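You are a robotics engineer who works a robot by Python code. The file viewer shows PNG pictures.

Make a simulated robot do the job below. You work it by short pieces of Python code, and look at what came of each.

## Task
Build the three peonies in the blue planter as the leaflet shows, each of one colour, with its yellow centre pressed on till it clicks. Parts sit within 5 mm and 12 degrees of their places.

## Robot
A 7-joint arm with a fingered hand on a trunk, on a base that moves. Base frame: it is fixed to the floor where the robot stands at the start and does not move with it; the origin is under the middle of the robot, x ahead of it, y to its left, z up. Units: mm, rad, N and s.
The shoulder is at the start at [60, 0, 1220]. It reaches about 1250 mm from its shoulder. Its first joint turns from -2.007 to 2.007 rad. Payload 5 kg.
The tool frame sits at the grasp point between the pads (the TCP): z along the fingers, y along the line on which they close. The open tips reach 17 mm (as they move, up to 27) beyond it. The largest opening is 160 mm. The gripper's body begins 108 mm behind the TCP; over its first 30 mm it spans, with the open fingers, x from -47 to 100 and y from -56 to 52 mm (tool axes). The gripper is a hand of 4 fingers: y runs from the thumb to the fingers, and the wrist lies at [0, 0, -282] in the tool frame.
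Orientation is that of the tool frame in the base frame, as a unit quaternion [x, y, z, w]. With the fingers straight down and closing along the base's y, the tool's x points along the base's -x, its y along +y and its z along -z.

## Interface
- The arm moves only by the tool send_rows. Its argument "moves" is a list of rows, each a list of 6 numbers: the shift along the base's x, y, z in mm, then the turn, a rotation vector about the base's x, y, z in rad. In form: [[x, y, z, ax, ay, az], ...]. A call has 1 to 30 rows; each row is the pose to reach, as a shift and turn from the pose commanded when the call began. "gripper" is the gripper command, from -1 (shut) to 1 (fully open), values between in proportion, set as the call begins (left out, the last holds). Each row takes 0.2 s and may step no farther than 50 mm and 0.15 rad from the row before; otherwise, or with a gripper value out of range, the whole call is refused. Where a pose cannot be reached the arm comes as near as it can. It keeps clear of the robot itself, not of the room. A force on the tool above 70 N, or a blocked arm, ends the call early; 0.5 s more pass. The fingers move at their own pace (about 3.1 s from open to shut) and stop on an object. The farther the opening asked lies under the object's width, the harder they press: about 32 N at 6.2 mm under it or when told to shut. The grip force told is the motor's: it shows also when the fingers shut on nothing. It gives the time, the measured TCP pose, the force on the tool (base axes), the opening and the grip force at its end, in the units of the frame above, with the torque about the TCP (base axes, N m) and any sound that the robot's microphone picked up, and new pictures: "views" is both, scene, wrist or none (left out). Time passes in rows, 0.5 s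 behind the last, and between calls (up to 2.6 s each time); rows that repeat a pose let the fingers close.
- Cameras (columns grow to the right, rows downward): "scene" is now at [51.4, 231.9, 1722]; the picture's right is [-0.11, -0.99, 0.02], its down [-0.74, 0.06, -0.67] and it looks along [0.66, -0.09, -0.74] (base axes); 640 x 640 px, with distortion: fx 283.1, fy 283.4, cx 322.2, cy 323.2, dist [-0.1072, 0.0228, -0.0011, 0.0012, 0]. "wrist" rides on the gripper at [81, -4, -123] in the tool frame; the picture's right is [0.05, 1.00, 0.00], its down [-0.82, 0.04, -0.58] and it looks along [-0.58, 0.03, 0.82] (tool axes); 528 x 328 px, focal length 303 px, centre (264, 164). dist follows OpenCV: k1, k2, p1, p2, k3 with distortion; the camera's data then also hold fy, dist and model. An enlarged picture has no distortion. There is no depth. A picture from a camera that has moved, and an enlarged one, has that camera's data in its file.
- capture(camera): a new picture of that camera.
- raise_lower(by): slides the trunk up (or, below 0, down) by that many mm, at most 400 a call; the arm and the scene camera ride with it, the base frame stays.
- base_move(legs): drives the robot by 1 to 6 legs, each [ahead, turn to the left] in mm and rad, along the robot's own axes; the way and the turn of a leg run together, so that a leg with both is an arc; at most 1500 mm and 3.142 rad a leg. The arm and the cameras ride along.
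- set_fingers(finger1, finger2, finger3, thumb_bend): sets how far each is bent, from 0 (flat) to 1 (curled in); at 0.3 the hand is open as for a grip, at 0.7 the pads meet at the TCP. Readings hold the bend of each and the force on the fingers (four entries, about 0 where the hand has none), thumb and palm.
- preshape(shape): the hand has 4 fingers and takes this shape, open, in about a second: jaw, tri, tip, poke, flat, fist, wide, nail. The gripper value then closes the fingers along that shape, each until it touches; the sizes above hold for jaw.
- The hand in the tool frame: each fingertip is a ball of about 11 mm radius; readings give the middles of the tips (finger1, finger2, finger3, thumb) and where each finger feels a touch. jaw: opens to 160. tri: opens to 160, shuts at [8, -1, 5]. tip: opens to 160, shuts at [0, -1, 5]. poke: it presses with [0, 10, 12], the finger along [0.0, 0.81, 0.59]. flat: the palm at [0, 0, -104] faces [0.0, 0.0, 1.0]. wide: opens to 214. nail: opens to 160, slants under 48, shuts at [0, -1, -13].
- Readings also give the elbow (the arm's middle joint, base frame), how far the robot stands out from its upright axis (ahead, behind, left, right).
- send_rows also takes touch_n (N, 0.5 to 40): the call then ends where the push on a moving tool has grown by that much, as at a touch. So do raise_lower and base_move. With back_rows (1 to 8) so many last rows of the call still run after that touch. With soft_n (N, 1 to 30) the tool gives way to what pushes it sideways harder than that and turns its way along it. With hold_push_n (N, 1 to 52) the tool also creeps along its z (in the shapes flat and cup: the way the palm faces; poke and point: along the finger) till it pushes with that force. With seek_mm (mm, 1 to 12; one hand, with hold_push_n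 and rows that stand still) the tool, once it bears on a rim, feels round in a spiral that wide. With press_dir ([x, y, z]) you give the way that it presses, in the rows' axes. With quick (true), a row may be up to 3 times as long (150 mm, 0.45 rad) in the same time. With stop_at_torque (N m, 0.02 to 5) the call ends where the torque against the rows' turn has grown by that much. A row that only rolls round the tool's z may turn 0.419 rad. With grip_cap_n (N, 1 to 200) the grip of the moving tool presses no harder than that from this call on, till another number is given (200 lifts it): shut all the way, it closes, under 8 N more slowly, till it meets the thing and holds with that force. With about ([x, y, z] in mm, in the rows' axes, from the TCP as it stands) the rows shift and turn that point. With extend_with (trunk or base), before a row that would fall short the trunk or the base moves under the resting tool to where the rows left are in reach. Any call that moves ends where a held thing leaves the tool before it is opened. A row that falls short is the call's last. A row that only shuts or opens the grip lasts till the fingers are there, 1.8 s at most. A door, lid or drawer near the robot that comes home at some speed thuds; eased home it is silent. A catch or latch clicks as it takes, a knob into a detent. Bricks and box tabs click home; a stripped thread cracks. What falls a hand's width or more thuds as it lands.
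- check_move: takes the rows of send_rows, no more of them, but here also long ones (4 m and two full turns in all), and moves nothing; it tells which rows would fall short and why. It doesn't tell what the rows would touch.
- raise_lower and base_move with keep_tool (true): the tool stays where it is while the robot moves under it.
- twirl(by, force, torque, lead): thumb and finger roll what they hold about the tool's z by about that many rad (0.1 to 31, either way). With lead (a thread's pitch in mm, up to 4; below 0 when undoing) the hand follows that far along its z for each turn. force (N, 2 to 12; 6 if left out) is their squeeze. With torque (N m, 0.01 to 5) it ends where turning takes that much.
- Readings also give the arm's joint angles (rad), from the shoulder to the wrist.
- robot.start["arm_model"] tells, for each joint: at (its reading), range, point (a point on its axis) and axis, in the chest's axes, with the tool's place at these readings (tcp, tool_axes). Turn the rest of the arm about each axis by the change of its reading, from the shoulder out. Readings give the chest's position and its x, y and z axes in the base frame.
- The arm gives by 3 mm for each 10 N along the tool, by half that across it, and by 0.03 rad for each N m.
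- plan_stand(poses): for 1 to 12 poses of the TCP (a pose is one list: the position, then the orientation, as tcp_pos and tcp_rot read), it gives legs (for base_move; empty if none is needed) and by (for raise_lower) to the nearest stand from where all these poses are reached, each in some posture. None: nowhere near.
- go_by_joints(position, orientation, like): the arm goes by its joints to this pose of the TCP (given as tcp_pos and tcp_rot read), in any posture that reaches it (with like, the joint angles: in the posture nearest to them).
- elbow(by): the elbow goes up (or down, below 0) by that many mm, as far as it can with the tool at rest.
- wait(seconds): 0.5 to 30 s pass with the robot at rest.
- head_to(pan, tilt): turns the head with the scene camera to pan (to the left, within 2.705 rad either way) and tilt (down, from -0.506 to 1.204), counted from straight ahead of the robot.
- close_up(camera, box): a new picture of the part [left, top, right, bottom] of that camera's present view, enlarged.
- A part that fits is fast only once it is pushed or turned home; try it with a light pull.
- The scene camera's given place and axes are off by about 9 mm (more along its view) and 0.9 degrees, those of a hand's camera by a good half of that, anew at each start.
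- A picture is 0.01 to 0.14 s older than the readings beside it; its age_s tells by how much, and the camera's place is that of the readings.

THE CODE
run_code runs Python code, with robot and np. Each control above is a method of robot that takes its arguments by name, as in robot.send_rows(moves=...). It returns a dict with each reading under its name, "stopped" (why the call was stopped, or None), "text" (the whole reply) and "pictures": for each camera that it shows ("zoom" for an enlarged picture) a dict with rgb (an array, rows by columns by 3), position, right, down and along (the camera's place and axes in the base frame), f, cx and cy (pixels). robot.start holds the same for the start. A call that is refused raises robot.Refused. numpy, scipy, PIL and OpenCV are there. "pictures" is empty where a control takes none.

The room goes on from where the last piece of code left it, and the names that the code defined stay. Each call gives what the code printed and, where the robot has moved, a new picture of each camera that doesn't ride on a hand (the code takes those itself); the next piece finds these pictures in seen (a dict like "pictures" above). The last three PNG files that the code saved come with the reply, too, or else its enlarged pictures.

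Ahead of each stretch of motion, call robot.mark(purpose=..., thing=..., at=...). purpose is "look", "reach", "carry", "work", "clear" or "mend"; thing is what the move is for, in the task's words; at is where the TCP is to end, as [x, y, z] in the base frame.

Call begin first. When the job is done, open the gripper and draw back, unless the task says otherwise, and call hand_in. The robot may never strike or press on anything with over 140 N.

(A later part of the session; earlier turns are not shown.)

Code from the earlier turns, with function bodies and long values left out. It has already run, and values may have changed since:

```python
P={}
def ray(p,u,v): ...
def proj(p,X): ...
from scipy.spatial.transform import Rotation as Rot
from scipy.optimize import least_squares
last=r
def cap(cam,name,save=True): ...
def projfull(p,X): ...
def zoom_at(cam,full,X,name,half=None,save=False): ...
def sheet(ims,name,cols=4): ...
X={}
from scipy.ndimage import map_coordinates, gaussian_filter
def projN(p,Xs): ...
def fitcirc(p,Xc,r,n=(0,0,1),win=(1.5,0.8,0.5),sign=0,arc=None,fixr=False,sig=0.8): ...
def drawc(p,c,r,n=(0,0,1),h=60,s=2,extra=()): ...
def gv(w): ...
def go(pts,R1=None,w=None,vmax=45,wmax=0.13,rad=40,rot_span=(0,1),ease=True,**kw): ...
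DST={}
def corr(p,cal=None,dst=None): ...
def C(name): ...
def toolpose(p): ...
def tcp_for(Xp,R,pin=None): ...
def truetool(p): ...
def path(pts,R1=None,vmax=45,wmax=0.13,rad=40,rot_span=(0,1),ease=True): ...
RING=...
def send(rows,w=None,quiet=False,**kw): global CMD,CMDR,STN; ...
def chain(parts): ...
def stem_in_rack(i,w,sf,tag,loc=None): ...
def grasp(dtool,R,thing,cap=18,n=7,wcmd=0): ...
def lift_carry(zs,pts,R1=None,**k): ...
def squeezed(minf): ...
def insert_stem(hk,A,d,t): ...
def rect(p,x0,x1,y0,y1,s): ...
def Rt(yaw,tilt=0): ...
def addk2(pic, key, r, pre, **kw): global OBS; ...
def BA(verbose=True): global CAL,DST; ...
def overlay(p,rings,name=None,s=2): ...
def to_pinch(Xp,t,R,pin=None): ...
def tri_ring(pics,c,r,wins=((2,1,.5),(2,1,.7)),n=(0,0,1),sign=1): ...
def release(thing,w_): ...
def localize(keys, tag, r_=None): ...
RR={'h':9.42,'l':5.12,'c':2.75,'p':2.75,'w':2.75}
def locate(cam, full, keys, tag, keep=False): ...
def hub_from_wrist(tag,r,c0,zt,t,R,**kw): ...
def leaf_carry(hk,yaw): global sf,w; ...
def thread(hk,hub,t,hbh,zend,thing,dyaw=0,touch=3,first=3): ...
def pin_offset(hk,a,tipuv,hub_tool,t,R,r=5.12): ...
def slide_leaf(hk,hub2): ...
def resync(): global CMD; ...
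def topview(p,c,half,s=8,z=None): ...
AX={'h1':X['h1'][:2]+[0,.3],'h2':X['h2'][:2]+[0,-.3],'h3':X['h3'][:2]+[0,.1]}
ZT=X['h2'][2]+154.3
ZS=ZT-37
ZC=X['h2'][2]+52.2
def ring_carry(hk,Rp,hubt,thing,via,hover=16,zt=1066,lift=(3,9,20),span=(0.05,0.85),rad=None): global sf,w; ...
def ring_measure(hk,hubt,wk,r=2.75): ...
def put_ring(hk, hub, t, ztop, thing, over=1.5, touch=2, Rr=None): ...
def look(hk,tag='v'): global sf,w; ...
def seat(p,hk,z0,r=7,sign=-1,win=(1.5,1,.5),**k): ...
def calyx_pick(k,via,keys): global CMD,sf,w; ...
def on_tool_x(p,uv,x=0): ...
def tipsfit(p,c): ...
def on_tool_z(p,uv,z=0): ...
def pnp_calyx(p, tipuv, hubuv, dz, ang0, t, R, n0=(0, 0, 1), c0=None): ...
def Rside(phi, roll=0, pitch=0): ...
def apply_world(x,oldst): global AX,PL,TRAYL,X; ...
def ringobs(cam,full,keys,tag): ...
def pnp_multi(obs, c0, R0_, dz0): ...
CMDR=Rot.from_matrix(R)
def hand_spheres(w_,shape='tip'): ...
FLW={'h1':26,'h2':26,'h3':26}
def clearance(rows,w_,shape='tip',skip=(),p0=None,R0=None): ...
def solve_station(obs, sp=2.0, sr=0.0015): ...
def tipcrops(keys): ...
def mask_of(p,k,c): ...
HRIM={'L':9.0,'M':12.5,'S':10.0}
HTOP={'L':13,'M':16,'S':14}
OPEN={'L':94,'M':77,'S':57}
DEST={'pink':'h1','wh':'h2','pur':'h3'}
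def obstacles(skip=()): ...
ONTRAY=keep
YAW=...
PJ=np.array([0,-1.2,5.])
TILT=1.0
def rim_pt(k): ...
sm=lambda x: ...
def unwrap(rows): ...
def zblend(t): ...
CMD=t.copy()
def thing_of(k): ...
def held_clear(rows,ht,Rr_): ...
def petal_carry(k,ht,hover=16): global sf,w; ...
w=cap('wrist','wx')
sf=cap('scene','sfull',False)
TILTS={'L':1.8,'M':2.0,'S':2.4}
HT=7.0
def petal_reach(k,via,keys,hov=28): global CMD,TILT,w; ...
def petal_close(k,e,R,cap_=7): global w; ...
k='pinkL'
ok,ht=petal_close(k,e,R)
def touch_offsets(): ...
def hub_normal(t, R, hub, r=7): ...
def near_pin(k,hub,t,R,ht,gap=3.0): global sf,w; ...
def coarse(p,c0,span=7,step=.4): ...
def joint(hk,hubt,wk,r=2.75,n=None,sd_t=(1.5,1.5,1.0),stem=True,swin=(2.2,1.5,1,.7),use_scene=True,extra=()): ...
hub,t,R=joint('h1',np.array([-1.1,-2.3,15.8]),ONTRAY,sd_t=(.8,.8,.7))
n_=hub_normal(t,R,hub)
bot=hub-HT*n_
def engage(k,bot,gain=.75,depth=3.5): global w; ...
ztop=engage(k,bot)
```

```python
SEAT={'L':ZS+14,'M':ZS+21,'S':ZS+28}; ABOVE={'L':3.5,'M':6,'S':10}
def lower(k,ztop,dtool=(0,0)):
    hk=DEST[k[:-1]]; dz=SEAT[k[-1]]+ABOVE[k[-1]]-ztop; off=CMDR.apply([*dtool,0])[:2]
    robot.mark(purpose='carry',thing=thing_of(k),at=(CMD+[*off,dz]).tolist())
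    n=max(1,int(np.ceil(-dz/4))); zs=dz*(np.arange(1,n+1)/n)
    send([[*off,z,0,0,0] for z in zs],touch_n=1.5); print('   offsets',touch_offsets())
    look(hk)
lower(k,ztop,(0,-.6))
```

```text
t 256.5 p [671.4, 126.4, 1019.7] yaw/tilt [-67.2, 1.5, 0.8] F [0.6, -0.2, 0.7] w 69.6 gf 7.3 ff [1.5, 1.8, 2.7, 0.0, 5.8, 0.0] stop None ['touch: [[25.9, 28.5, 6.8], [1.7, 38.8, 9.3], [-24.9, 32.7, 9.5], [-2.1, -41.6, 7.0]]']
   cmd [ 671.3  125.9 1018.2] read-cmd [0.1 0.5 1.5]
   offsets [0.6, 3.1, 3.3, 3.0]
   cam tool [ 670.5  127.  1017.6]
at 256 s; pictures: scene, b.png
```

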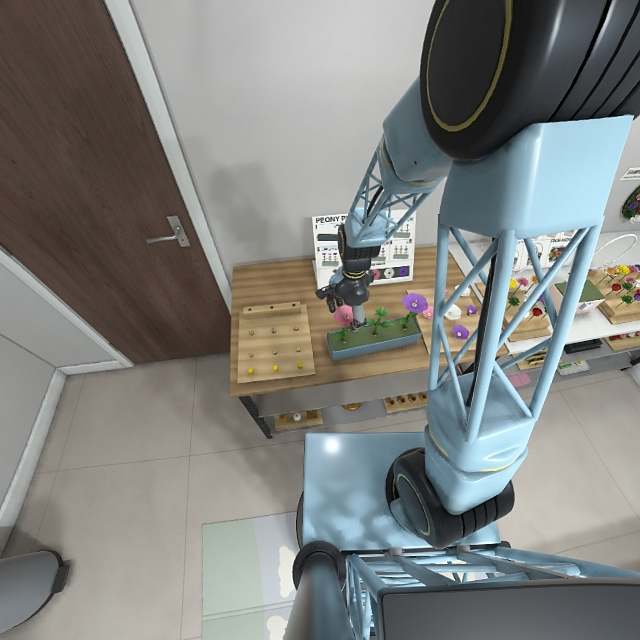

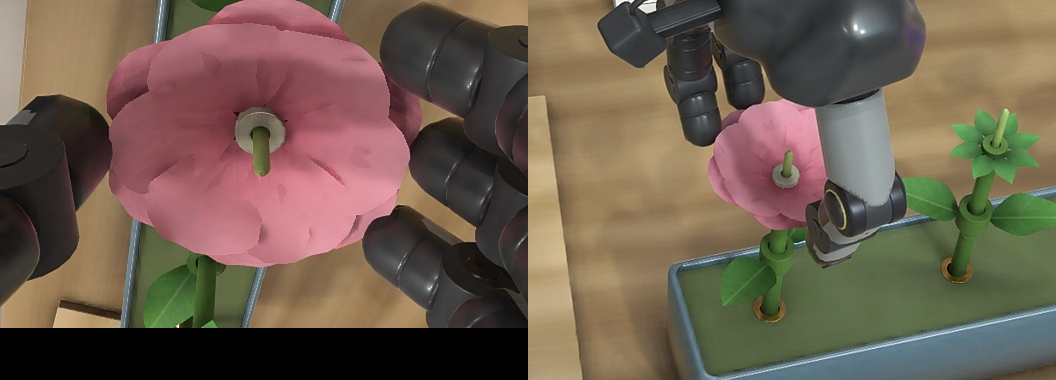

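```python
import inspect
release(thing_of('pinkL'),OPEN['L']); FLW['h1']=43
look('h1')
print(last['text'][:600])
```

```text
t 258.0 p [671.6, 125.9, 1019.9] yaw/tilt [-67.2, 1.7, 0.8] F [-0.3, -0.6, 0.4] w 95.3 gf 0.1 ff [0.1, 0.0, 0.0, 0.0, 0.0, 0.1] stop None ['mean force: [0.11, 0.0, 0.07]']
   cmd [ 671.3  125.9 1018.2] read-cmd [ 0.3 -0.   1.7]
   cam tool [ 670.7  126.6 1017.8]
clock: 258.0
tcp_pos: [671.6, 125.9, 1019.9]
tcp_rot: [0.553, 0.833, 0.014, 0.008]
contact_force: [-0.3, -0.6, 0.4]
mean force: [0.11, 0.0, 0.07]
wrist_torque: [-0.01, 0.04, -0.04]
gripper_width: 95.3
gripper_force: 0.1
shape: jaw
bend: [0.47, 0.46, 0.47, 0.46]
finger forces: [0.1, 0.0, 0.0, 0.0, 0.0, 0.1]
fingertips: [[30.1, 57.6, 7.5], [0.2, 57.5, 6.7], [-29.6, 56.9, 7.1], [0.4, -62.0, 4.7]]
joint angles: [-0.337, 0.346, -0.103, 2.243, 0.08, 0.511, -0.229]
elbow: [372.0, 66.4, 1677.5]
joints allow a turn about the tool's z of: [4.189, -3.84]
trunk travel left (down, up): [-575.0, 415.0]
robo
at 258 s; pictures: scene, b.png
```

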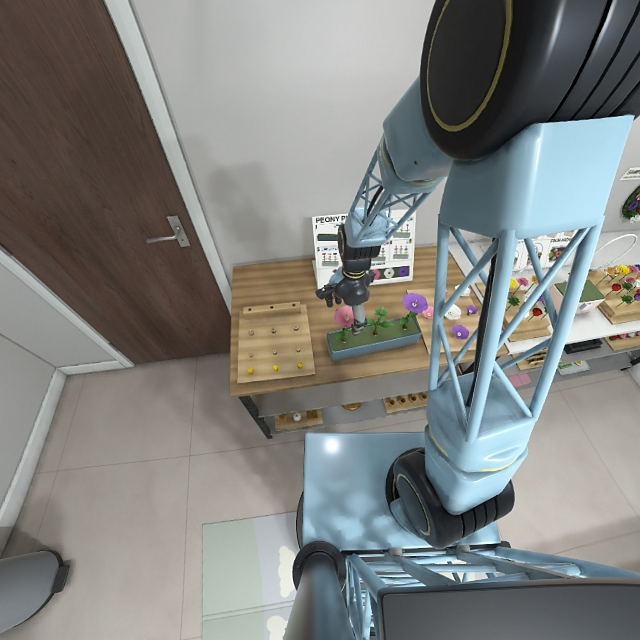

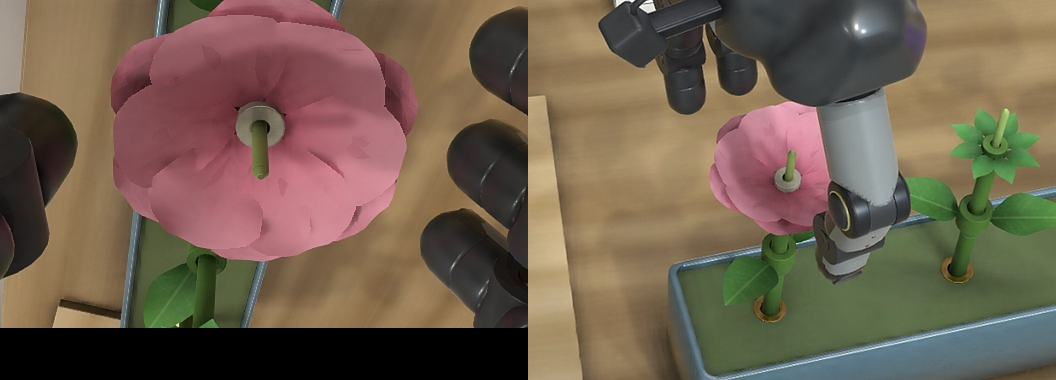

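```python
sf=cap('scene','sfull',False); zoom_at('scene',corr(sf),X['whL'],'tray',half=60,save=True)
```

```text
at 258 s; pictures: tray.png
```

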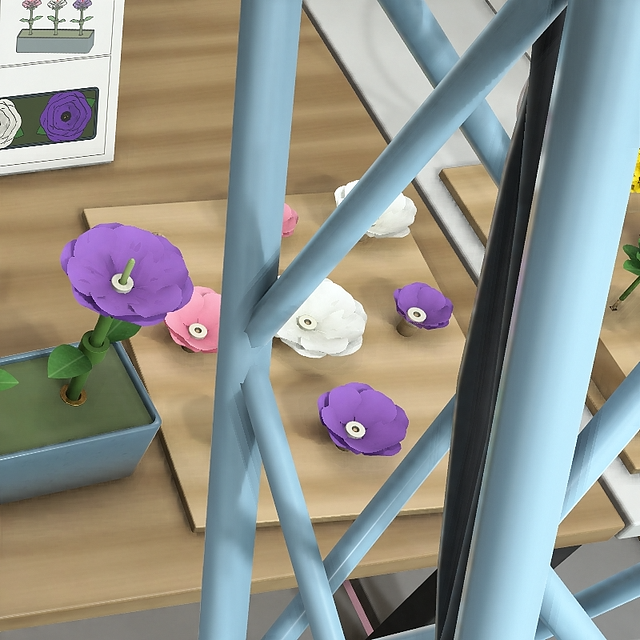

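```python
e,R=petal_reach('whL',[CMD+[0,0,45],[790,-200,1063]],['whL','purS','pinkM','purM'])
sheet([P['wp']['rgb']],'b.png',1)
```

```text
rows 17 (np.float64(19.3), 15.0, [0.0, -60.65, 4.0, 12.0], 'whL')
t 261.9 p [824.7, -311.5, 872.4] yaw/tilt [-125.0, 1.4, -1.0] F [-0.4, 1.0, 0.8] w 95.8 gf 0.1 ff [0.0, 0.0, 0.0, 0.0, 0.1, 0.1] stop None []
   cmd [ 822.2 -311.1  871.3] read-cmd [ 2.5 -0.4  1.1]
   whL [-0.  -0.3] 2.75 0.012 
   purS [-0.1 -0.2] 2.75 0.014 
   pinkM [-0.1 -0.8] 2.34 0.08 DROPPED
   purM [ 1.6 -0.5] 3.16 0.192 DROPPED
   wrist station [0.1 0.3 0.1] 0.1
   tool [ 824.2 -310.8  871.9] -cmd [1.9 0.4 0.6]
   to go [ -1.9  -0.4 -28.8]
t 262.9 p [822.1, -311.5, 843.0] yaw/tilt [-125.0, 1.4, -1.0] F [0.1, 0.2, -0.5] w 95.8 gf 0.1 ff [0.1, 0.0, 0.1, 0.0, 0.0, 0.0] stop None []
   cmd [ 822.2 -311.1  843. ] read-cmd [-0.1 -0.4 -0. ]
   whL [-0.1  1. ] 2.75 0.009 
   purS [-0.4  1.2] 2.75 0.016 
   pinkM [0.2 0.8] 2.76 0.037 
   purM [0.1 1.3] 2.75 0.017 
   wrist station [ 0.2 -0.8  0.3] 1.1
   tool [ 821.3 -311.3  842. ] -cmd [-0.9 -0.2 -1. ]
   LEFT [ 0.7  0.7 -0.8]
at 263 s; pictures: scene, wp.png, b.png
```

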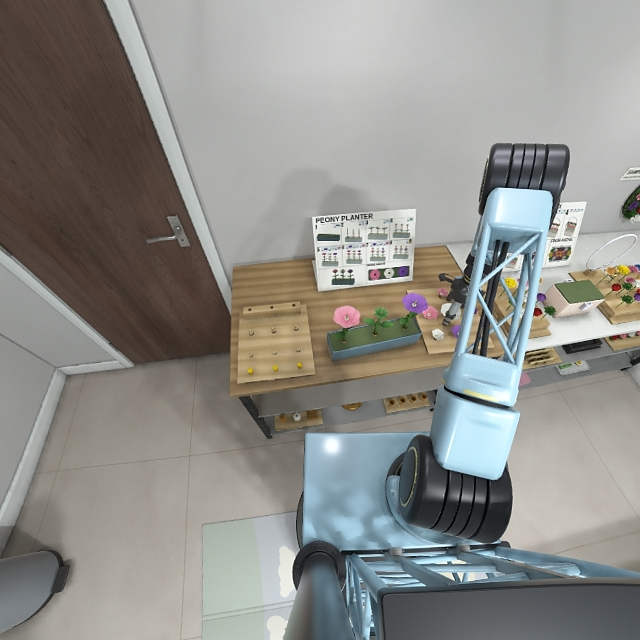

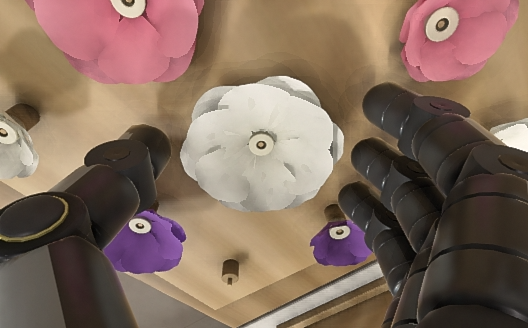

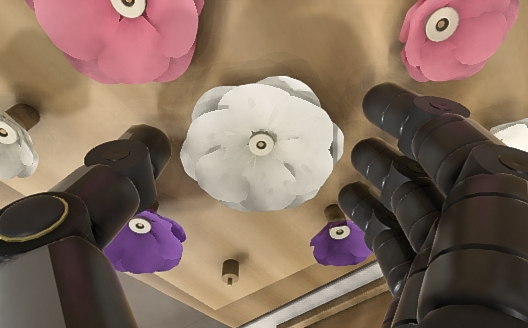

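```python
ok,ht=petal_close('whL',e,R); print(ok,touch_offsets())
```

```text
t 264.4 p [821.9, -311.6, 843.3] yaw/tilt [-125.0, 1.4, -1.0] F [0.3, 1.0, -0.1] w 75.7 gf 0.1 ff [0.5, 0.1, 0.0, 0.1, 0.3, 0.1] stop None ['mean force: [0.08, -0.06, 0.23]', 'touch: [[27.3, 31.9, 6.0], -, -, [4.2, -43.4, 3.0]]']
   cmd [ 821.3 -311.3  842. ] read-cmd [ 0.6 -0.3  1.3]
t 264.9 p [822.1, -311.9, 843.2] yaw/tilt [-125.0, 1.4, -1.0] F [-0.2, -0.3, 0.3] w 73.7 gf 7.4 ff [1.3, 0.1, 0.9, 0.1, 1.3, 0.0] stop None ['mean force: [0.76, -0.8, -0.07]', 'touch: [[28.0, 31.0, 5.2], -, [-26.5, 27.9, 4.8], [2.8, -44.0, 3.3]]']
   tips [[29.7, 40.7, 6.7], [0.3, 49.9, 7.1], [-30.0, 36.0, 6.8], [0.2, -55.2, 4.2]]
   hub in tool [ 0.8 -2.3 13.2] 2.75
True [-1.0, None, -1.4, -0.7]
at 265 s; pictures: scene, wg.png
```

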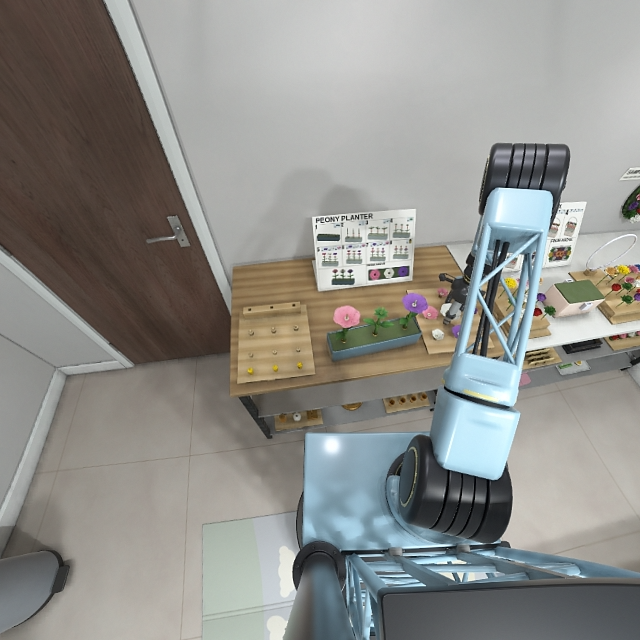

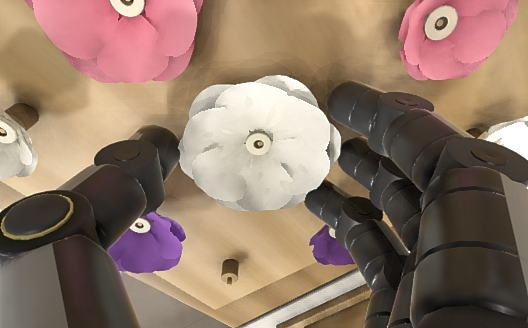

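```python
hub,t,R=petal_carry('whL',ht,hover=17); print(touch_offsets(),last['fingertips'])
```

```text
rows 17 hand (np.float64(43.9), 12.0, [0.0, -53.5, 4.0, 12.0], 'stemh2') ring (np.float64(10.5), 13.0, 'stemh2')
t 268.8 p [701.1, 10.2, 1054.0] yaw/tilt [-56.9, 1.2, 1.2] F [0.5, -0.1, 0.7] w 71.0 gf 7.0 ff [3.2, 1.3, 2.0, 0.0, 6.5, 0.1] stop None ['touch: [[28.0, 30.8, 4.0], [-3.0, 39.9, 3.9], [-26.2, 27.8, 3.0], [3.9, -44.2, 3.0]]']
   cmd [ 699.9   11.5 1052.6] read-cmd [ 1.2 -1.3  1.4]
   h1 [0.1 0.6] 9.46 0.129 
   h2 [0.1 0.9] 9.47 0.149 
   h3 [-0.   0.7] 9.48 0.139 
   scene station [-0.  -0.1  0. ] 0.4
   marks [('purM', [-1.2, 0.3]), ('whM', [-1.5, 0.3]), ('pinkS', [-1.4, 0.3]), ('whS', [-1.2, 0.2]), ('h2', [-0.6, -0.0])] 
   wrist ring [ 697.     9.7 1039.5] 2.77 0.05 scene ring [ 698.4   10.  1039.5] 2.71 0.051 True
   station [0.7 0.3 0.4] cost 1.8 hub [ 697.6   10.2 1040.4] sd [0.5 0.3 0.7] in tool [ 0.6 -2.4 12.7] OFF AXIS [-0.3 -0.9] above tip 18.1
[-2.2, -2.3, -3.2, -1.0] [[30.5, 39.5, 6.5], [-0.2, 49.2, 5.0], [-29.9, 35.0, 5.6], [-0.3, -53.2, 3.4]]
at 269 s; pictures: scene, wc.png, a.png
```

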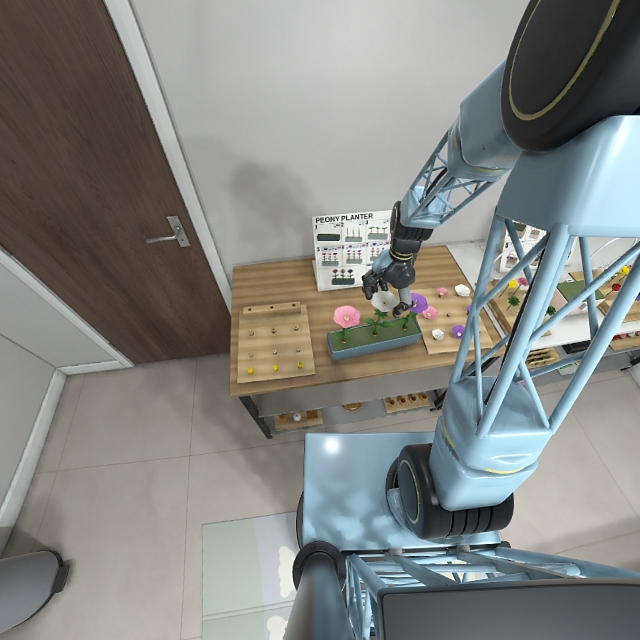

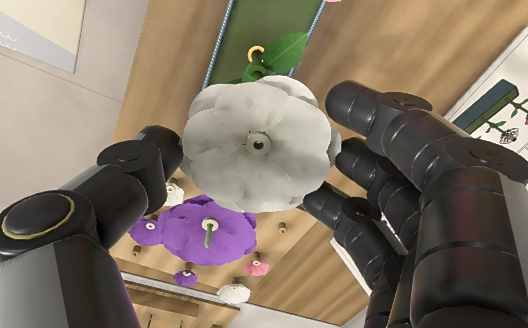

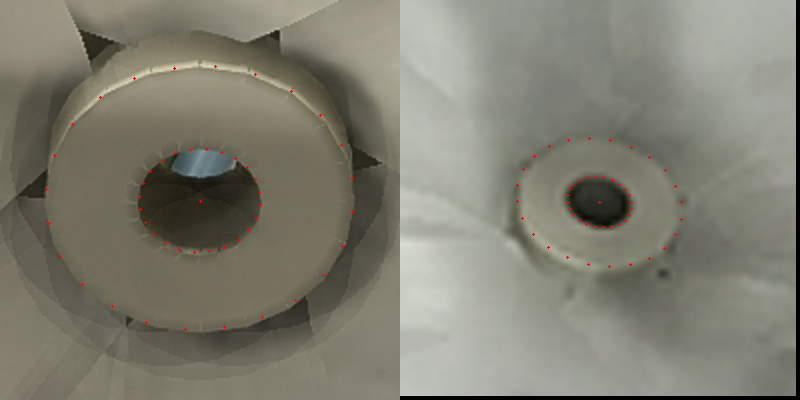

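```python
def finger_room(wid,hk,ht,R):
    c=np.r_[AX[hk],0]; t_=c-R@np.array(ht); out=[]
    for tip in ([30,wid/2+10.5,6],[0,wid/2+10.5,6],[-30,wid/2+10.5,6],[0,-wid/2-15,4]):
        q=t_+R@np.array(tip,float); out.append(round(min(np.linalg.norm(q[:2]-AX[h])-11-42.5 for h in AX if h!=hk),1))
    return out
for wid in (80,84,88,94): print(wid,finger_room(wid,'h2',R.T@(hub-t),R))
```

```text
80 [np.float64(27.4), np.float64(57.0), np.float64(65.6), np.float64(55.0)]
84 [np.float64(27.8), np.float64(57.3), np.float64(67.1), np.float64(55.3)]
88 [np.float64(28.2), np.float64(57.6), np.float64(68.7), np.float64(55.6)]
94 [np.float64(28.9), np.float64(58.2), np.float64(71.0), np.float64(56.2)]
at 269 s; pictures: none, as the robot has not moved
```

```python
hub,bot,t,R=near_pin('whL',hub,t,R,ht)
```

```text
hub tilt [-1.8  0.4] radii [7.04, 2.75]
t 269.5 p [702.3, 13.3, 1045.3] yaw/tilt [-57.1, 1.3, 1.4] F [0.4, -0.4, 0.8] w 71.0 gf 7.2 ff [3.3, 1.3, 2.0, 0.0, 6.5, 0.0] stop None ['touch: [[27.9, 31.0, 4.0], [-3.0, 40.4, 3.2], [-25.8, 28.7, 2.8], [2.7, -43.9, 3.1]]']
   cmd [ 700.    12.5 1044.5] read-cmd [2.3 0.8 0.8]
   offsets [-2.2, -3.0, -3.4, -0.9]
   h1 [0.  0.6] 9.49 0.168 
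   h2 [0.1 0.5] 9.53 0.174 
   h3 [-0.   0.6] 9.47 0.119 
   scene station [-0.  -0.1  0. ] 0.1
   marks [('purM', [-1.9, 0.9]), ('whM', [-2.6, 1.0]), ('pinkS', [-2.3, 0.7])] 
   wrist ring [ 698.2   11.2 1031.8] 2.77 0.032 scene ring [ 699.5   11.6 1031.8] 2.74 0.047 True
   station [0.9 0.5 0.4] cost 2.3 hub [ 699.3   11.6 1032.2] sd [0.5 0.3 0.6] in tool [ 0.5 -2.4 12.8] OFF AXIS [1.5 0.5] above tip 9.8
   hub tilt [-2.1  0.5] radii [7.04, 2.77]
   BOTTOM OFF [1.7 0.4] gap 2.8
at 269 s; pictures: scene, a.png
```

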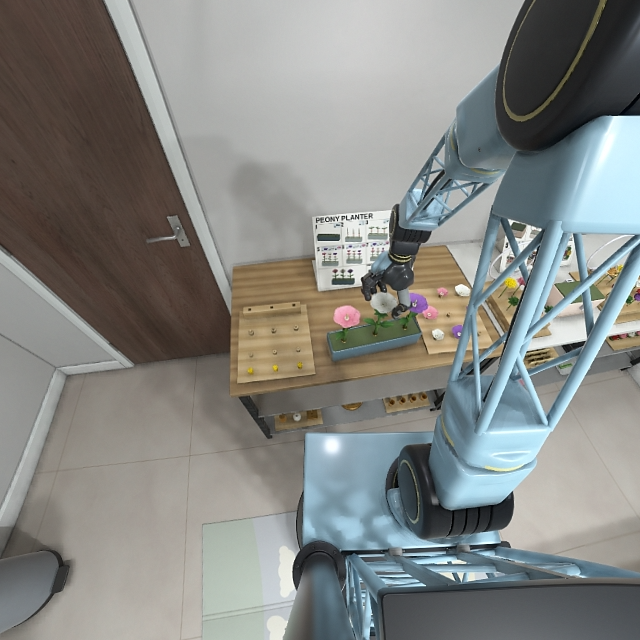

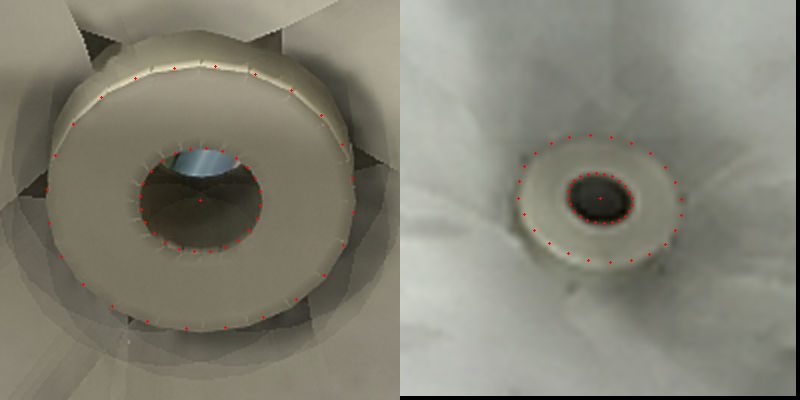

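```python
ztop=engage('whL',bot); print(ztop-ZT)
```

```text
t 270.9 p [699.2, 13.3, 1039.3] yaw/tilt [-57.0, 1.1, 1.3] F [0.2, 0.2, 0.0] w 70.5 gf 6.8 ff [3.4, 1.5, 1.8, 0.0, 6.5, 0.0] stop None ['touch: [[27.3, 30.6, 3.8], [-2.6, 40.1, 3.7], [-25.6, 29.1, 2.7], [3.1, -43.4, 3.0]]']
   cmd [ 698.7   12.2 1038.2] read-cmd [0.5 1.1 1.1]
   offsets [-2.4, -2.5, -3.5, -1.0]
3.4999830547480997
at 271 s; pictures: scene, wez.png
```

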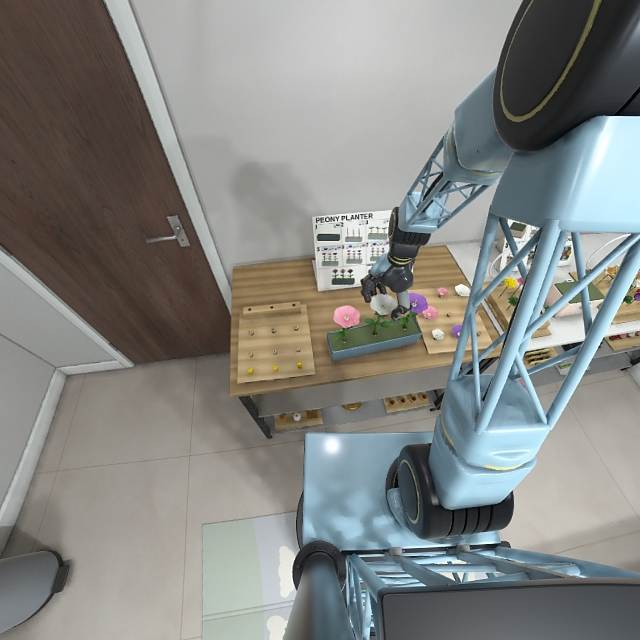

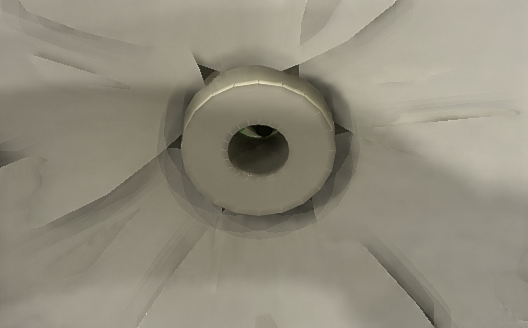

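```python
import cv2
def big(name,c=(264,150),h=60,s=6,out='a.png',gain=1.0):
    im=P[name]['rgb']; x,y=int(c[0]),int(c[1]); cr=im[max(0,y-h):y+h,max(0,x-h):x+h].astype(float)*gain
    cr=cv2.resize(np.clip(cr,0,255).astype(np.uint8),None,fx=s,fy=s,interpolation=cv2.INTER_CUBIC)
    from PIL import Image; Image.fromarray(cr).save(out)
big('wez',(258,150),50,7,gain=2.0)
```

```text
at 271 s; pictures: a.png
```

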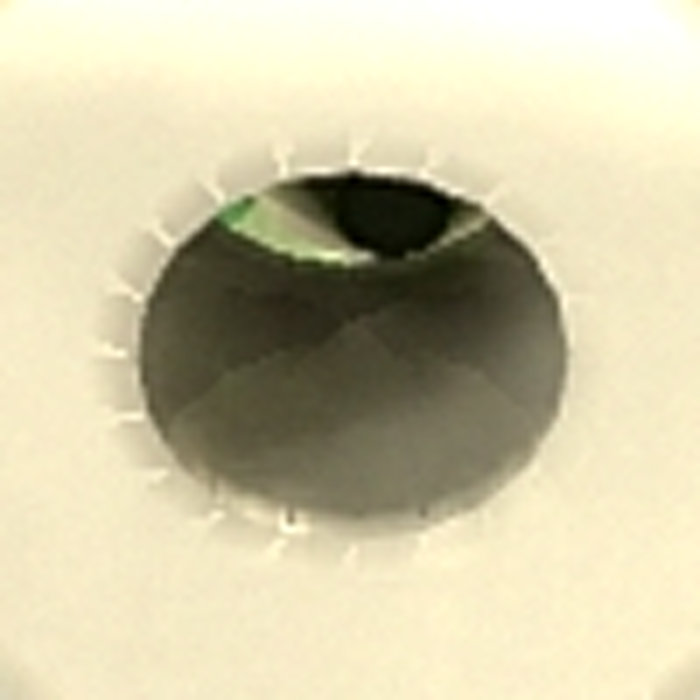

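```python
lower('whL',ztop,(0,0.3))
```

```text
t 272.5 p [700.2, 12.7, 1016.2] yaw/tilt [-57.0, 1.1, 1.3] F [0.5, -0.1, -0.5] w 70.5 gf 7.1 ff [3.4, 1.4, 1.8, 0.1, 6.4, 0.0] stop None ['touch: [[28.0, 30.6, 3.9], [-3.8, 39.7, 3.7], [-26.3, 28.8, 3.1], [2.6, -44.0, 2.9]]']
   cmd [ 698.9   12.4 1015.2] read-cmd [1.3 0.3 1. ]
   offsets [-2.3, -2.5, -3.1, -1.1]
   cam tool [ 698.3   13.5 1014.5]
at 272 s; pictures: scene, b.png
```

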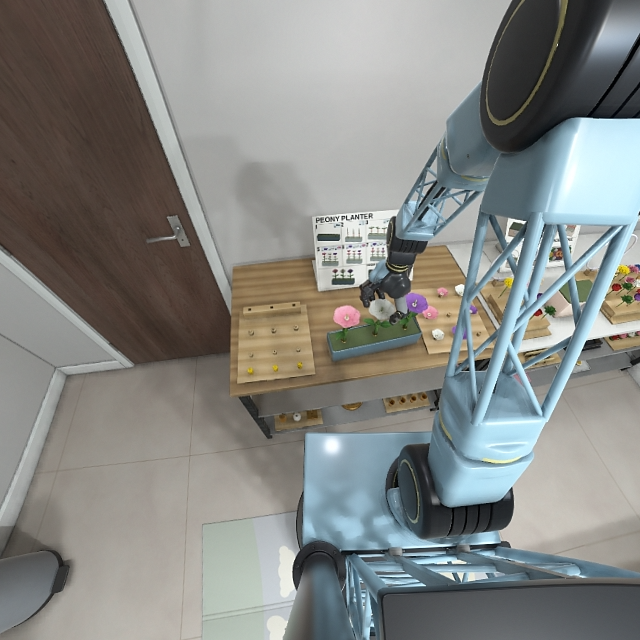

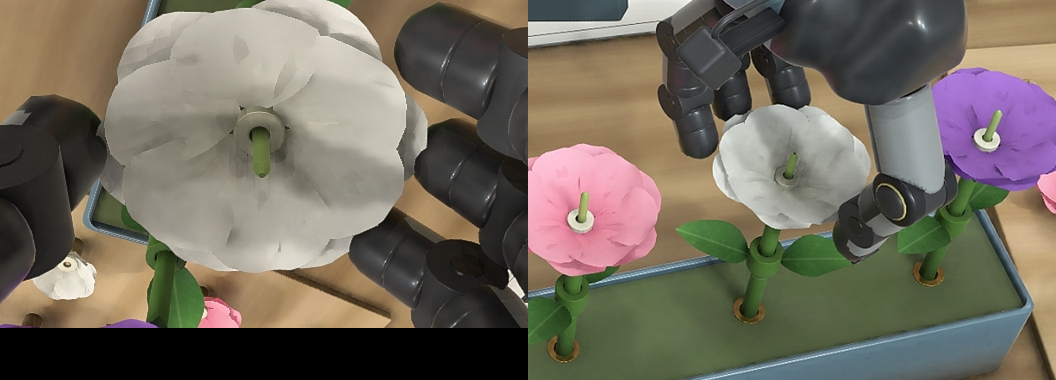

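```python
release(thing_of('whL'),OPEN['L']); FLW['h2']=43
look('h2')
locate('scene',sf,['h1','h2','h3'],'sm')
for hk in ('h1','h2','h3'):
    p=corr(zoom_at('scene',corr(sf),np.r_[AX[hk],ZS+14],'q')); seat(p,hk,ZS+14)
```

```text
t 274.1 p [697.9, 13.3, 1015.4] yaw/tilt [-56.9, 1.2, 1.3] F [0.2, -0.5, -0.9] w 95.9 gf 0.0 ff [0.0, 0.1, 0.0, 0.0, 0.1, 0.0] stop None ['mean force: [-0.12, -0.03, 0.16]']
   cmd [ 698.9   12.4 1015.2] read-cmd [-1.   0.9  0.2]
   cam tool [ 699.1   13.6 1015.6]
   h1 [0.1 0.6] 9.51 0.111 
   h2 [0.1 0.7] 9.53 0.206 
   h3 [-0.   0.6] 9.45 0.123 
   scene station [-0.  -0.1  0. ] 0.2
  ring z 998.2 above shoulder 12.8 r 6.91 e 0.09 side 0.2
  ring z 996.8 above shoulder 11.4 r 6.6 e 0.13 side 0.1
  ring z 998.6 above shoulder 13.2 r 6.97 e 0.08 side 1.0
at 274 s; pictures: scene, b.png
```

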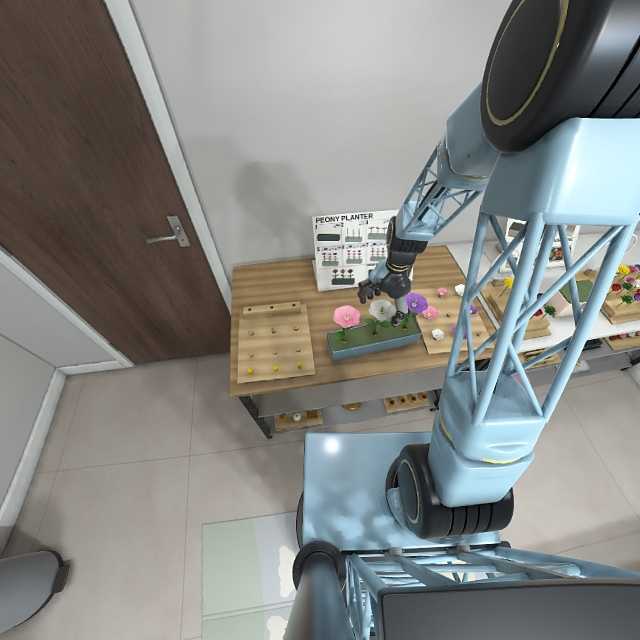

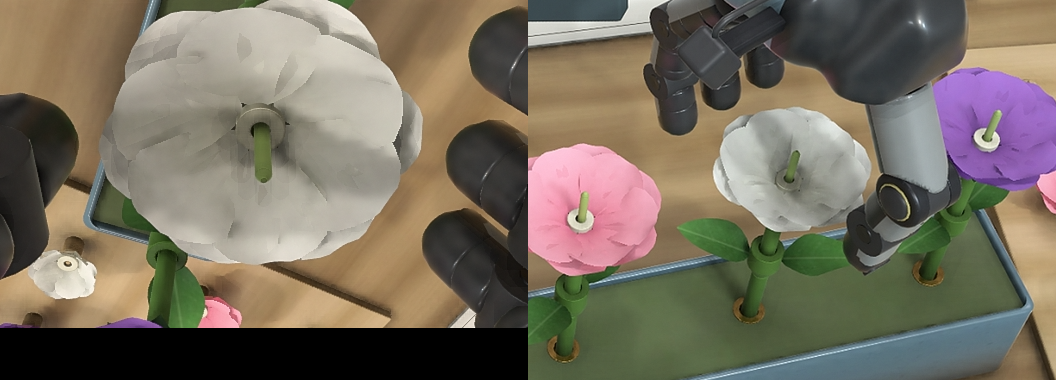

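```python
def petal_reach(k,via,keys,hov=28):
    global w,CMD,TILT
    resync(); TILT=TILTS[k[-1]]; Rg=Rt(YAW[k][0],TILT); T=tcp_for(rim_pt(k),Rg,PJ)
    rows=path(via+[T+[0,0,120],T+[0,0,hov]],Rg,rad=[20]+[70]*(len(via)-1)+[60],rot_span=(.1,.85),wmax=.14)
    c1=clearance(rows[2:]-rows[2],max(OPEN[k[-1]],last['gripper_width']),'jaw',p0=CMD+rows[2,:3],R0=Rot.from_rotvec(rows[2,3:])*CMDR); print('   rows',len(rows),c1); assert c1[0]>3
    robot.mark(purpose='reach',thing=thing_of(k),at=T.tolist())
    send(rows)
    w=cap('wrist','wp'); t,R=locate('wrist',w,keys,'wp'); CMD=t.copy(); dd=R@to_pinch(rim_pt(k),zblend(t),R,PJ); print('   to go',dd)
    go([CMD+dd],None,vmax=12,w=OPEN[k[-1]] if abs(last['gripper_width']-OPEN[k[-1]])>5 else None)
    w=cap('wrist','wp'); t,R=locate('wrist',w,keys,'wp'); CMD=t.copy(); e=to_pinch(rim_pt(k),zblend(t),R,PJ); print('   LEFT',e)
    return e,R
e,R=petal_reach('purM',[CMD+[0,0,47],[715,-220,1062]],['purM','whS','purS','pinkM'])
```

```text
rows 14 (np.float64(25.1), 12.0, [0.0, -60.95, 4.0, 12.0], 'purM')
t 277.4 p [723.1, -320.3, 877.6] yaw/tilt [-64.8, 1.7, 1.2] F [0.4, -0.2, 0.4] w 95.6 gf 0.1 ff [0.0, 0.0, 0.0, 0.0, 0.1, 0.0] stop None []
   cmd [ 722.6 -319.7  874.8] read-cmd [ 0.5 -0.6  2.8]
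   purM [0.8 1.3] 2.75 0.011 
   whS [-0.4 -0.5] 2.94 0.187 DROPPED
   purS [0.7 1.2] 2.76 0.028 
   pinkM [1.1 1.1] 2.76 0.01 
   wrist station [-0.8 -1.1 -0.1] 1.3
   tool [ 723.  -320.4  875.8] -cmd [ 0.5 -0.7  1. ]
   to go [ -0.5   0.7 -29.7]
t 278.7 p [721.7, -319.5, 846.5] yaw/tilt [-64.8, 1.7, 1.1] F [-0.9, -0.6, 0.9] w 78.3 gf 0.1 ff [0.0, 0.1, 0.1, 0.0, 0.1, 0.0] stop None []
   cmd [ 722.6 -319.7  846.1] read-cmd [-0.9  0.2  0.4]
   purM [-1.  -0.1] 2.75 0.011 
   whS [-1.5 -0.1] 3.31 0.196 DROPPED
   purS [-1.4  0.3] 2.75 0.023 
   pinkM [-1.1 -0.3] 2.75 0.011 
   wrist station [0.8 0.2 0.3] 0.6
   tool [ 721.7 -320.2  846.1] -cmd [-0.8 -0.5 -0. ]
   LEFT [ 0.1  1.  -0.5]
at 279 s; pictures: scene, wp.png
```

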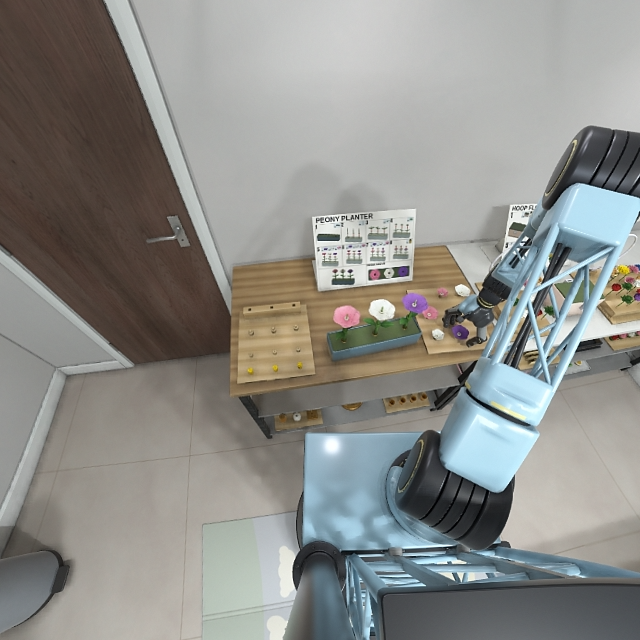

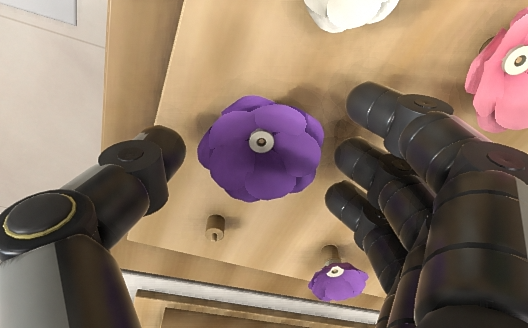

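```python
ok,ht=petal_close('purM',e,R); print(ok,touch_offsets())
```

```text
t 280.0 p [721.6, -319.4, 846.6] yaw/tilt [-64.8, 1.7, 1.1] F [-0.4, -0.1, 0.8] w 55.2 gf 0.0 ff [0.1, 0.6, 0.0, 0.0, 0.6, 0.0] stop None ['mean force: [0.07, -0.14, -0.03]', 'touch: [-, [0.5, 31.2, 5.5], -, [0.5, -32.1, 3.4]]']
   cmd [ 721.7 -320.2  846.1] read-cmd [-0.1  0.8  0.5]
t 280.5 p [721.7, -319.4, 846.6] yaw/tilt [-64.8, 1.7, 1.1] F [0.4, 0.8, -0.5] w 50.9 gf 1.0 ff [0.7, 0.2, 0.6, 0.0, 0.8, 0.0] stop None ['mean force: [0.29, 0.32, 0.23]', 'touch: [[23.0, 20.2, 5.2], -, [-23.6, 18.7, 5.0], [1.4, -32.7, 2.7]]']
t 281.0 p [721.6, -319.4, 846.6] yaw/tilt [-64.8, 1.7, 1.1] F [0.6, -0.3, -0.3] w 49.4 gf 7.1 ff [1.9, 1.9, 1.7, 0.0, 5.4, 0.0] stop None ['mean force: [0.18, 0.43, 0.21]', 'touch: [[24.1, 20.5, 4.2], [-0.2, 31.5, 5.3], [-24.5, 18.9, 3.7], [0.4, -31.5, 1.2]]']
   tips [[29.8, 26.1, 5.9], [-0.2, 40.2, 7.1], [-29.8, 25.7, 6.4], [-0.2, -42.2, 3.6]]
   hub in tool [-0.5 -1.4 16.8] 2.76
True [-2.0, -0.9, -2.5, -2.8]
at 281 s; pictures: scene, wg.png
```

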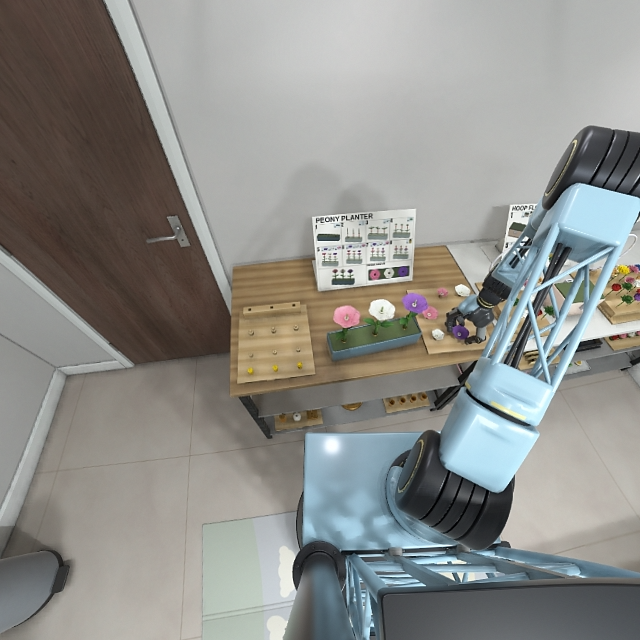

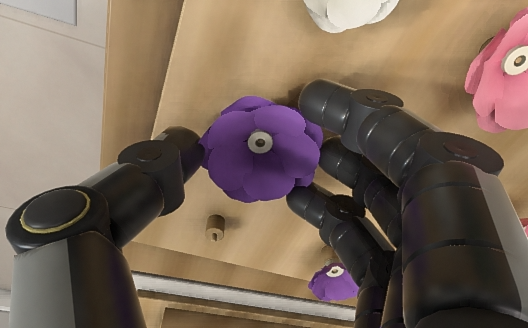

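```python
print(HTOP); HRIM['M']=14.0; ABOVE['M']=8
hub,t,R=petal_carry('purM',ht,hover=17); print(touch_offsets(),last['fingertips'])
```

```text
{'L': 13, 'M': 16, 'S': 14}
   rows 14 hand (np.float64(32.7), 9.0, [0.0, -44.4, 4.0, 12.0], 'bloomh3') ring (np.float64(10.5), 10.0, 'stemh3')
t 284.3 p [727.5, -96.8, 1055.5] yaw/tilt [-57.1, 1.5, 1.0] F [0.0, -0.3, -0.5] w 49.2 gf 7.2 ff [2.0, 2.3, 2.0, 0.0, 6.0, 0.0] stop None ['touch: [[23.6, 19.9, 4.3], [0.0, 31.9, 3.9], [-23.6, 18.7, 3.9], [0.7, -31.8, 2.0]]']
   cmd [ 725.6  -99.3 1056.2] read-cmd [ 1.9  2.5 -0.7]
   h1 [0.1 0.5] 9.46 0.123 
   h2 [0.2 0.7] 9.51 0.167 
   h3 [-0.1  0.5] 9.48 0.175 
   scene station [-0.  -0.1  0. ] 0.4
   marks [('whM', [-2.1, 1.4]), ('purS', [-1.9, 1.4]), ('pinkS', [-2.0, 1.2]), ('whS', [-1.4, 1.0])] 
   wrist ring [ 725.5  -98.6 1037.9] 2.74 0.034 scene ring [ 727.2  -99.6 1037.9] 2.68 0.06 True
   station [ 1.  -0.5  0.7] cost 1.7 hub [ 726.7  -99.2 1038.5] sd [0.5 0.4 0.7] in tool [-0.7 -1.4 16.9] OFF AXIS [1.5 0.9] above tip 16.2
[-1.9, -2.3, -2.3, -2.0] [[29.8, 26.1, 5.9], [-1.3, 39.0, 5.6], [-30.4, 25.3, 5.6], [-0.2, -42.2, 3.6]]
at 284 s; pictures: scene, wc.png, a.png
```

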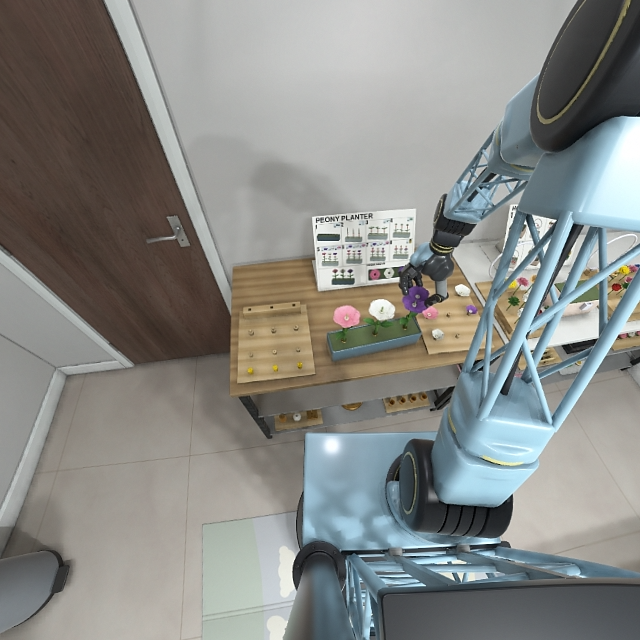

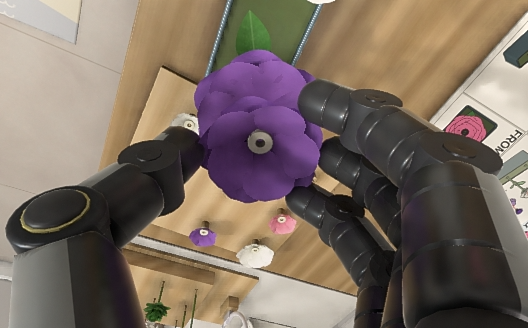

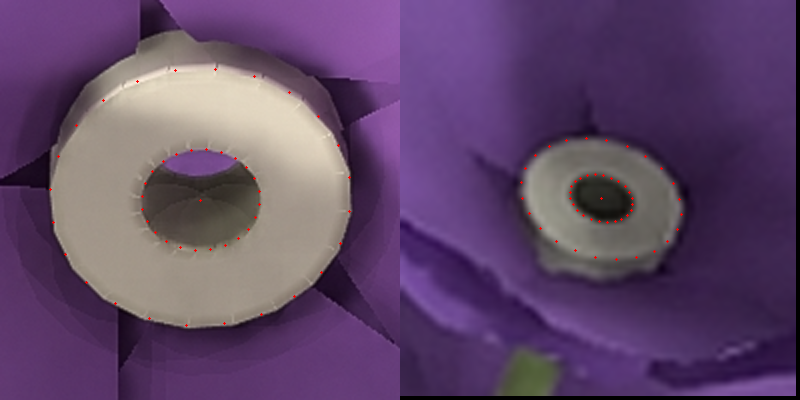

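```python
hub,bot,t,R=near_pin('purM',hub,t,R,ht)
```

```text
hub tilt [-1.3  0.7] radii [7.03, 2.72]
t 285.0 p [724.5, -99.1, 1050.0] yaw/tilt [-57.1, 1.5, 1.0] F [-0.2, 0.2, 0.4] w 49.2 gf 6.8 ff [2.1, 2.3, 2.1, 0.0, 6.1, 0.0] stop None ['touch: [[24.0, 20.0, 4.5], [-0.9, 31.4, 4.4], [-24.1, 18.9, 3.7], [-0.8, -31.9, 2.4]]']
   cmd [ 724.  -100.1 1050.1] read-cmd [ 0.5  1.  -0.1]
   offsets [-1.7, -1.8, -2.5, -1.6]
   h1 [0.1 0.6] 9.5 0.124 
   h2 [0.2 0.6] 9.49 0.158 
   h3 [0.  0.6] 9.45 0.148 
   scene station [-0.  -0.1  0. ] 0.2
   marks [('whM', [-1.2, 1.4]), ('purS', [-0.9, 1.3]), ('pinkS', [-1.0, 1.2])] 
   wrist ring [ 723.9  -99.6 1031. ] 2.74 0.037 scene ring [ 724.4 -100.4 1031. ] 2.7 0.076 True
   station [ 0.1 -0.5  0.5] cost 1.1 hub [ 724.2 -100.2 1031.4] sd [0.5 0.4 0.7] in tool [-0.8 -1.4 17.1] OFF AXIS [-1.  -0.1] above tip 9.0
   hub tilt [-0.9  0.5] radii [7.03, 2.75]
   BOTTOM OFF [-0.9 -0.1] gap 2.0
at 285 s; pictures: scene, a.png
```

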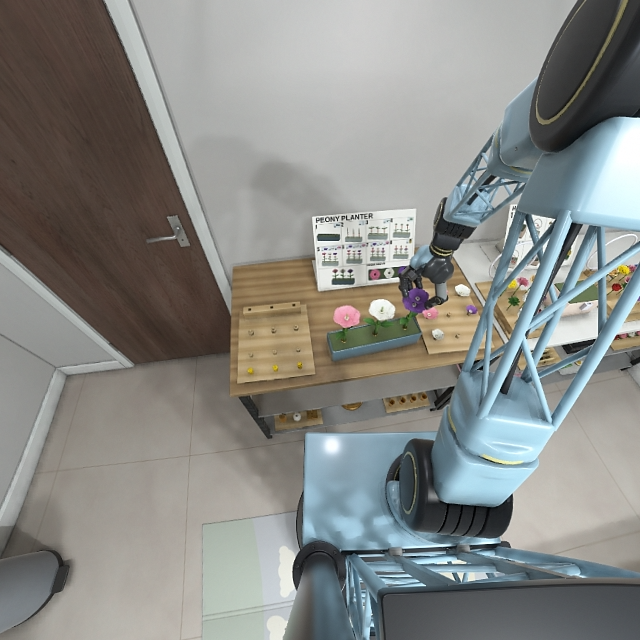

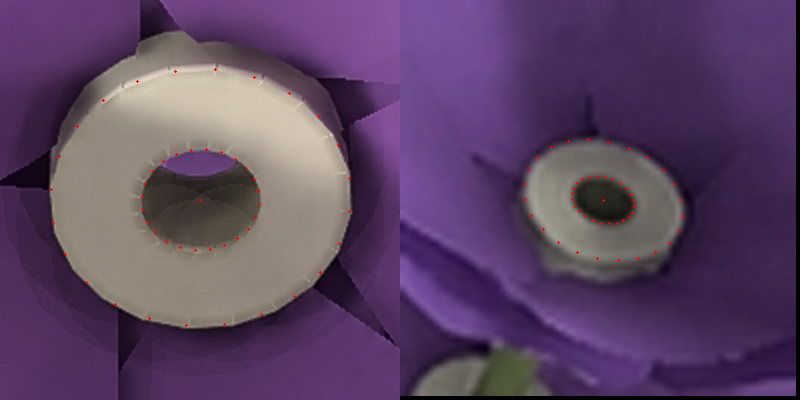

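```python
ztop=engage('purM',bot); print(ztop-ZT)
```

```text
t 286.4 p [725.2, -100.0, 1043.7] yaw/tilt [-57.1, 1.6, 1.1] F [-0.4, -0.2, 0.3] w 49.2 gf 6.8 ff [2.1, 2.3, 2.1, 0.0, 6.1, 0.1] stop None ['touch: [[24.3, 20.5, 4.5], [-0.4, 31.4, 3.5], [-24.0, 18.8, 3.9], [0.1, -31.7, 1.8]]']
   cmd [ 724.6 -100.  1044.5] read-cmd [ 0.6  0.  -0.8]
   offsets [-1.7, -2.7, -2.3, -2.2]
3.499961707818784
at 287 s; pictures: scene, wez.png
```

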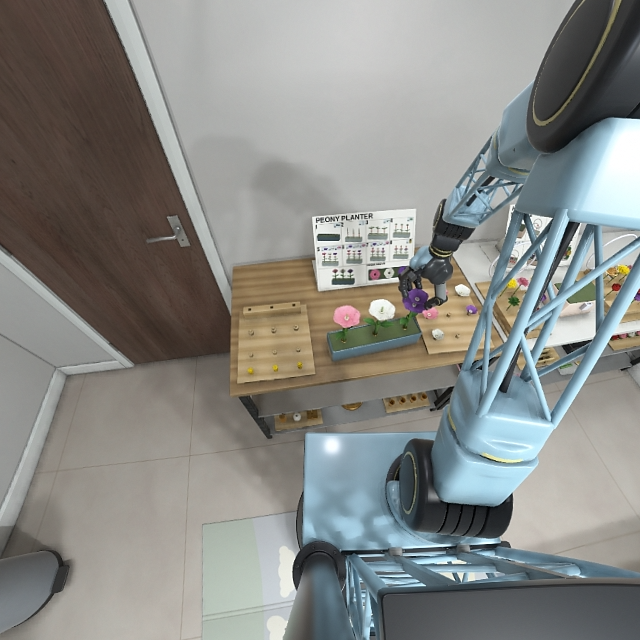

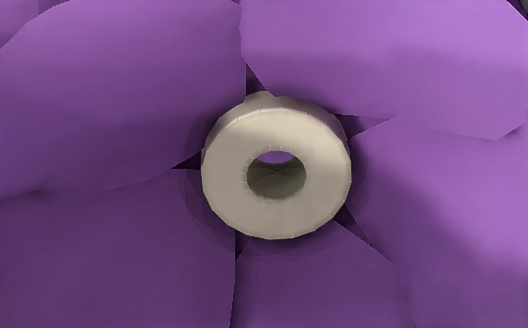

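```python
def remeasure(k,ht):
    global w,sf
    hk=DEST[k[:-1]]
    w=cap('wrist','wc',False); sf=cap('scene','sfull',False); zoom_at('scene',corr(sf),X[hk]+[0,0,120],'sc')
    locate('scene',sf,['h1','h2','h3'],'sm')
    hub2,t,R=joint(hk,np.array(ht),[q for q in ONTRAY][:6],sd_t=(.8,.8,.7)); n_=hub_normal(t,R,hub2); bot=hub2-HT*n_
    print('   BOTTOM OFF',bot[:2]-AX[hk],'gap',round(bot[2]-ZT,1)); return hub2,bot,t,R
hub,bot,t,R=remeasure('purM',R.T@(hub-t))
s=C('sc'); u,v=proj(s,np.r_[AX['h3'],ZT-5]); 
im=s['rgb'].copy()
for z in (ZT,ZS+14,ZS+21): 
    uu,vv=proj(s,np.r_[AX['h3'],z]); im[int(round(vv)),int(round(uu))]=(255,0,0)
P['tmp']={'rgb':im}; big('tmp',(u,v),45,8,'b.png',1.5)
```

```text
h1 [0.2 0.5] 9.45 0.106 
   h2 [0.2 0.6] 9.51 0.173 
   h3 [-0.1  0.7] 9.44 0.162 
   scene station [-0.  -0.1  0. ] 0.4
   marks [('whM', [0.6, 1.0]), ('purS', [0.6, 1.2]), ('pinkS', [0.8, 1.0])] 
   wrist ring [ 726.5 -100.1 1026.1] 2.76 0.031 scene ring [ 726.3 -101.  1026.1] 2.69 0.071 True
   station [-0.6 -0.7  0.3] cost 0.9 hub [ 725.8 -100.7 1026.6] sd [0.5 0.4 0.7] in tool [-0.8 -1.4 17. ] OFF AXIS [ 0.6 -0.6] above tip 4.2
   hub tilt [-0.9  0.1] radii [7.03, 2.76]
   BOTTOM OFF [ 0.7 -0.7] gap -2.8
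at 287 s; pictures: a.png, b.png
```

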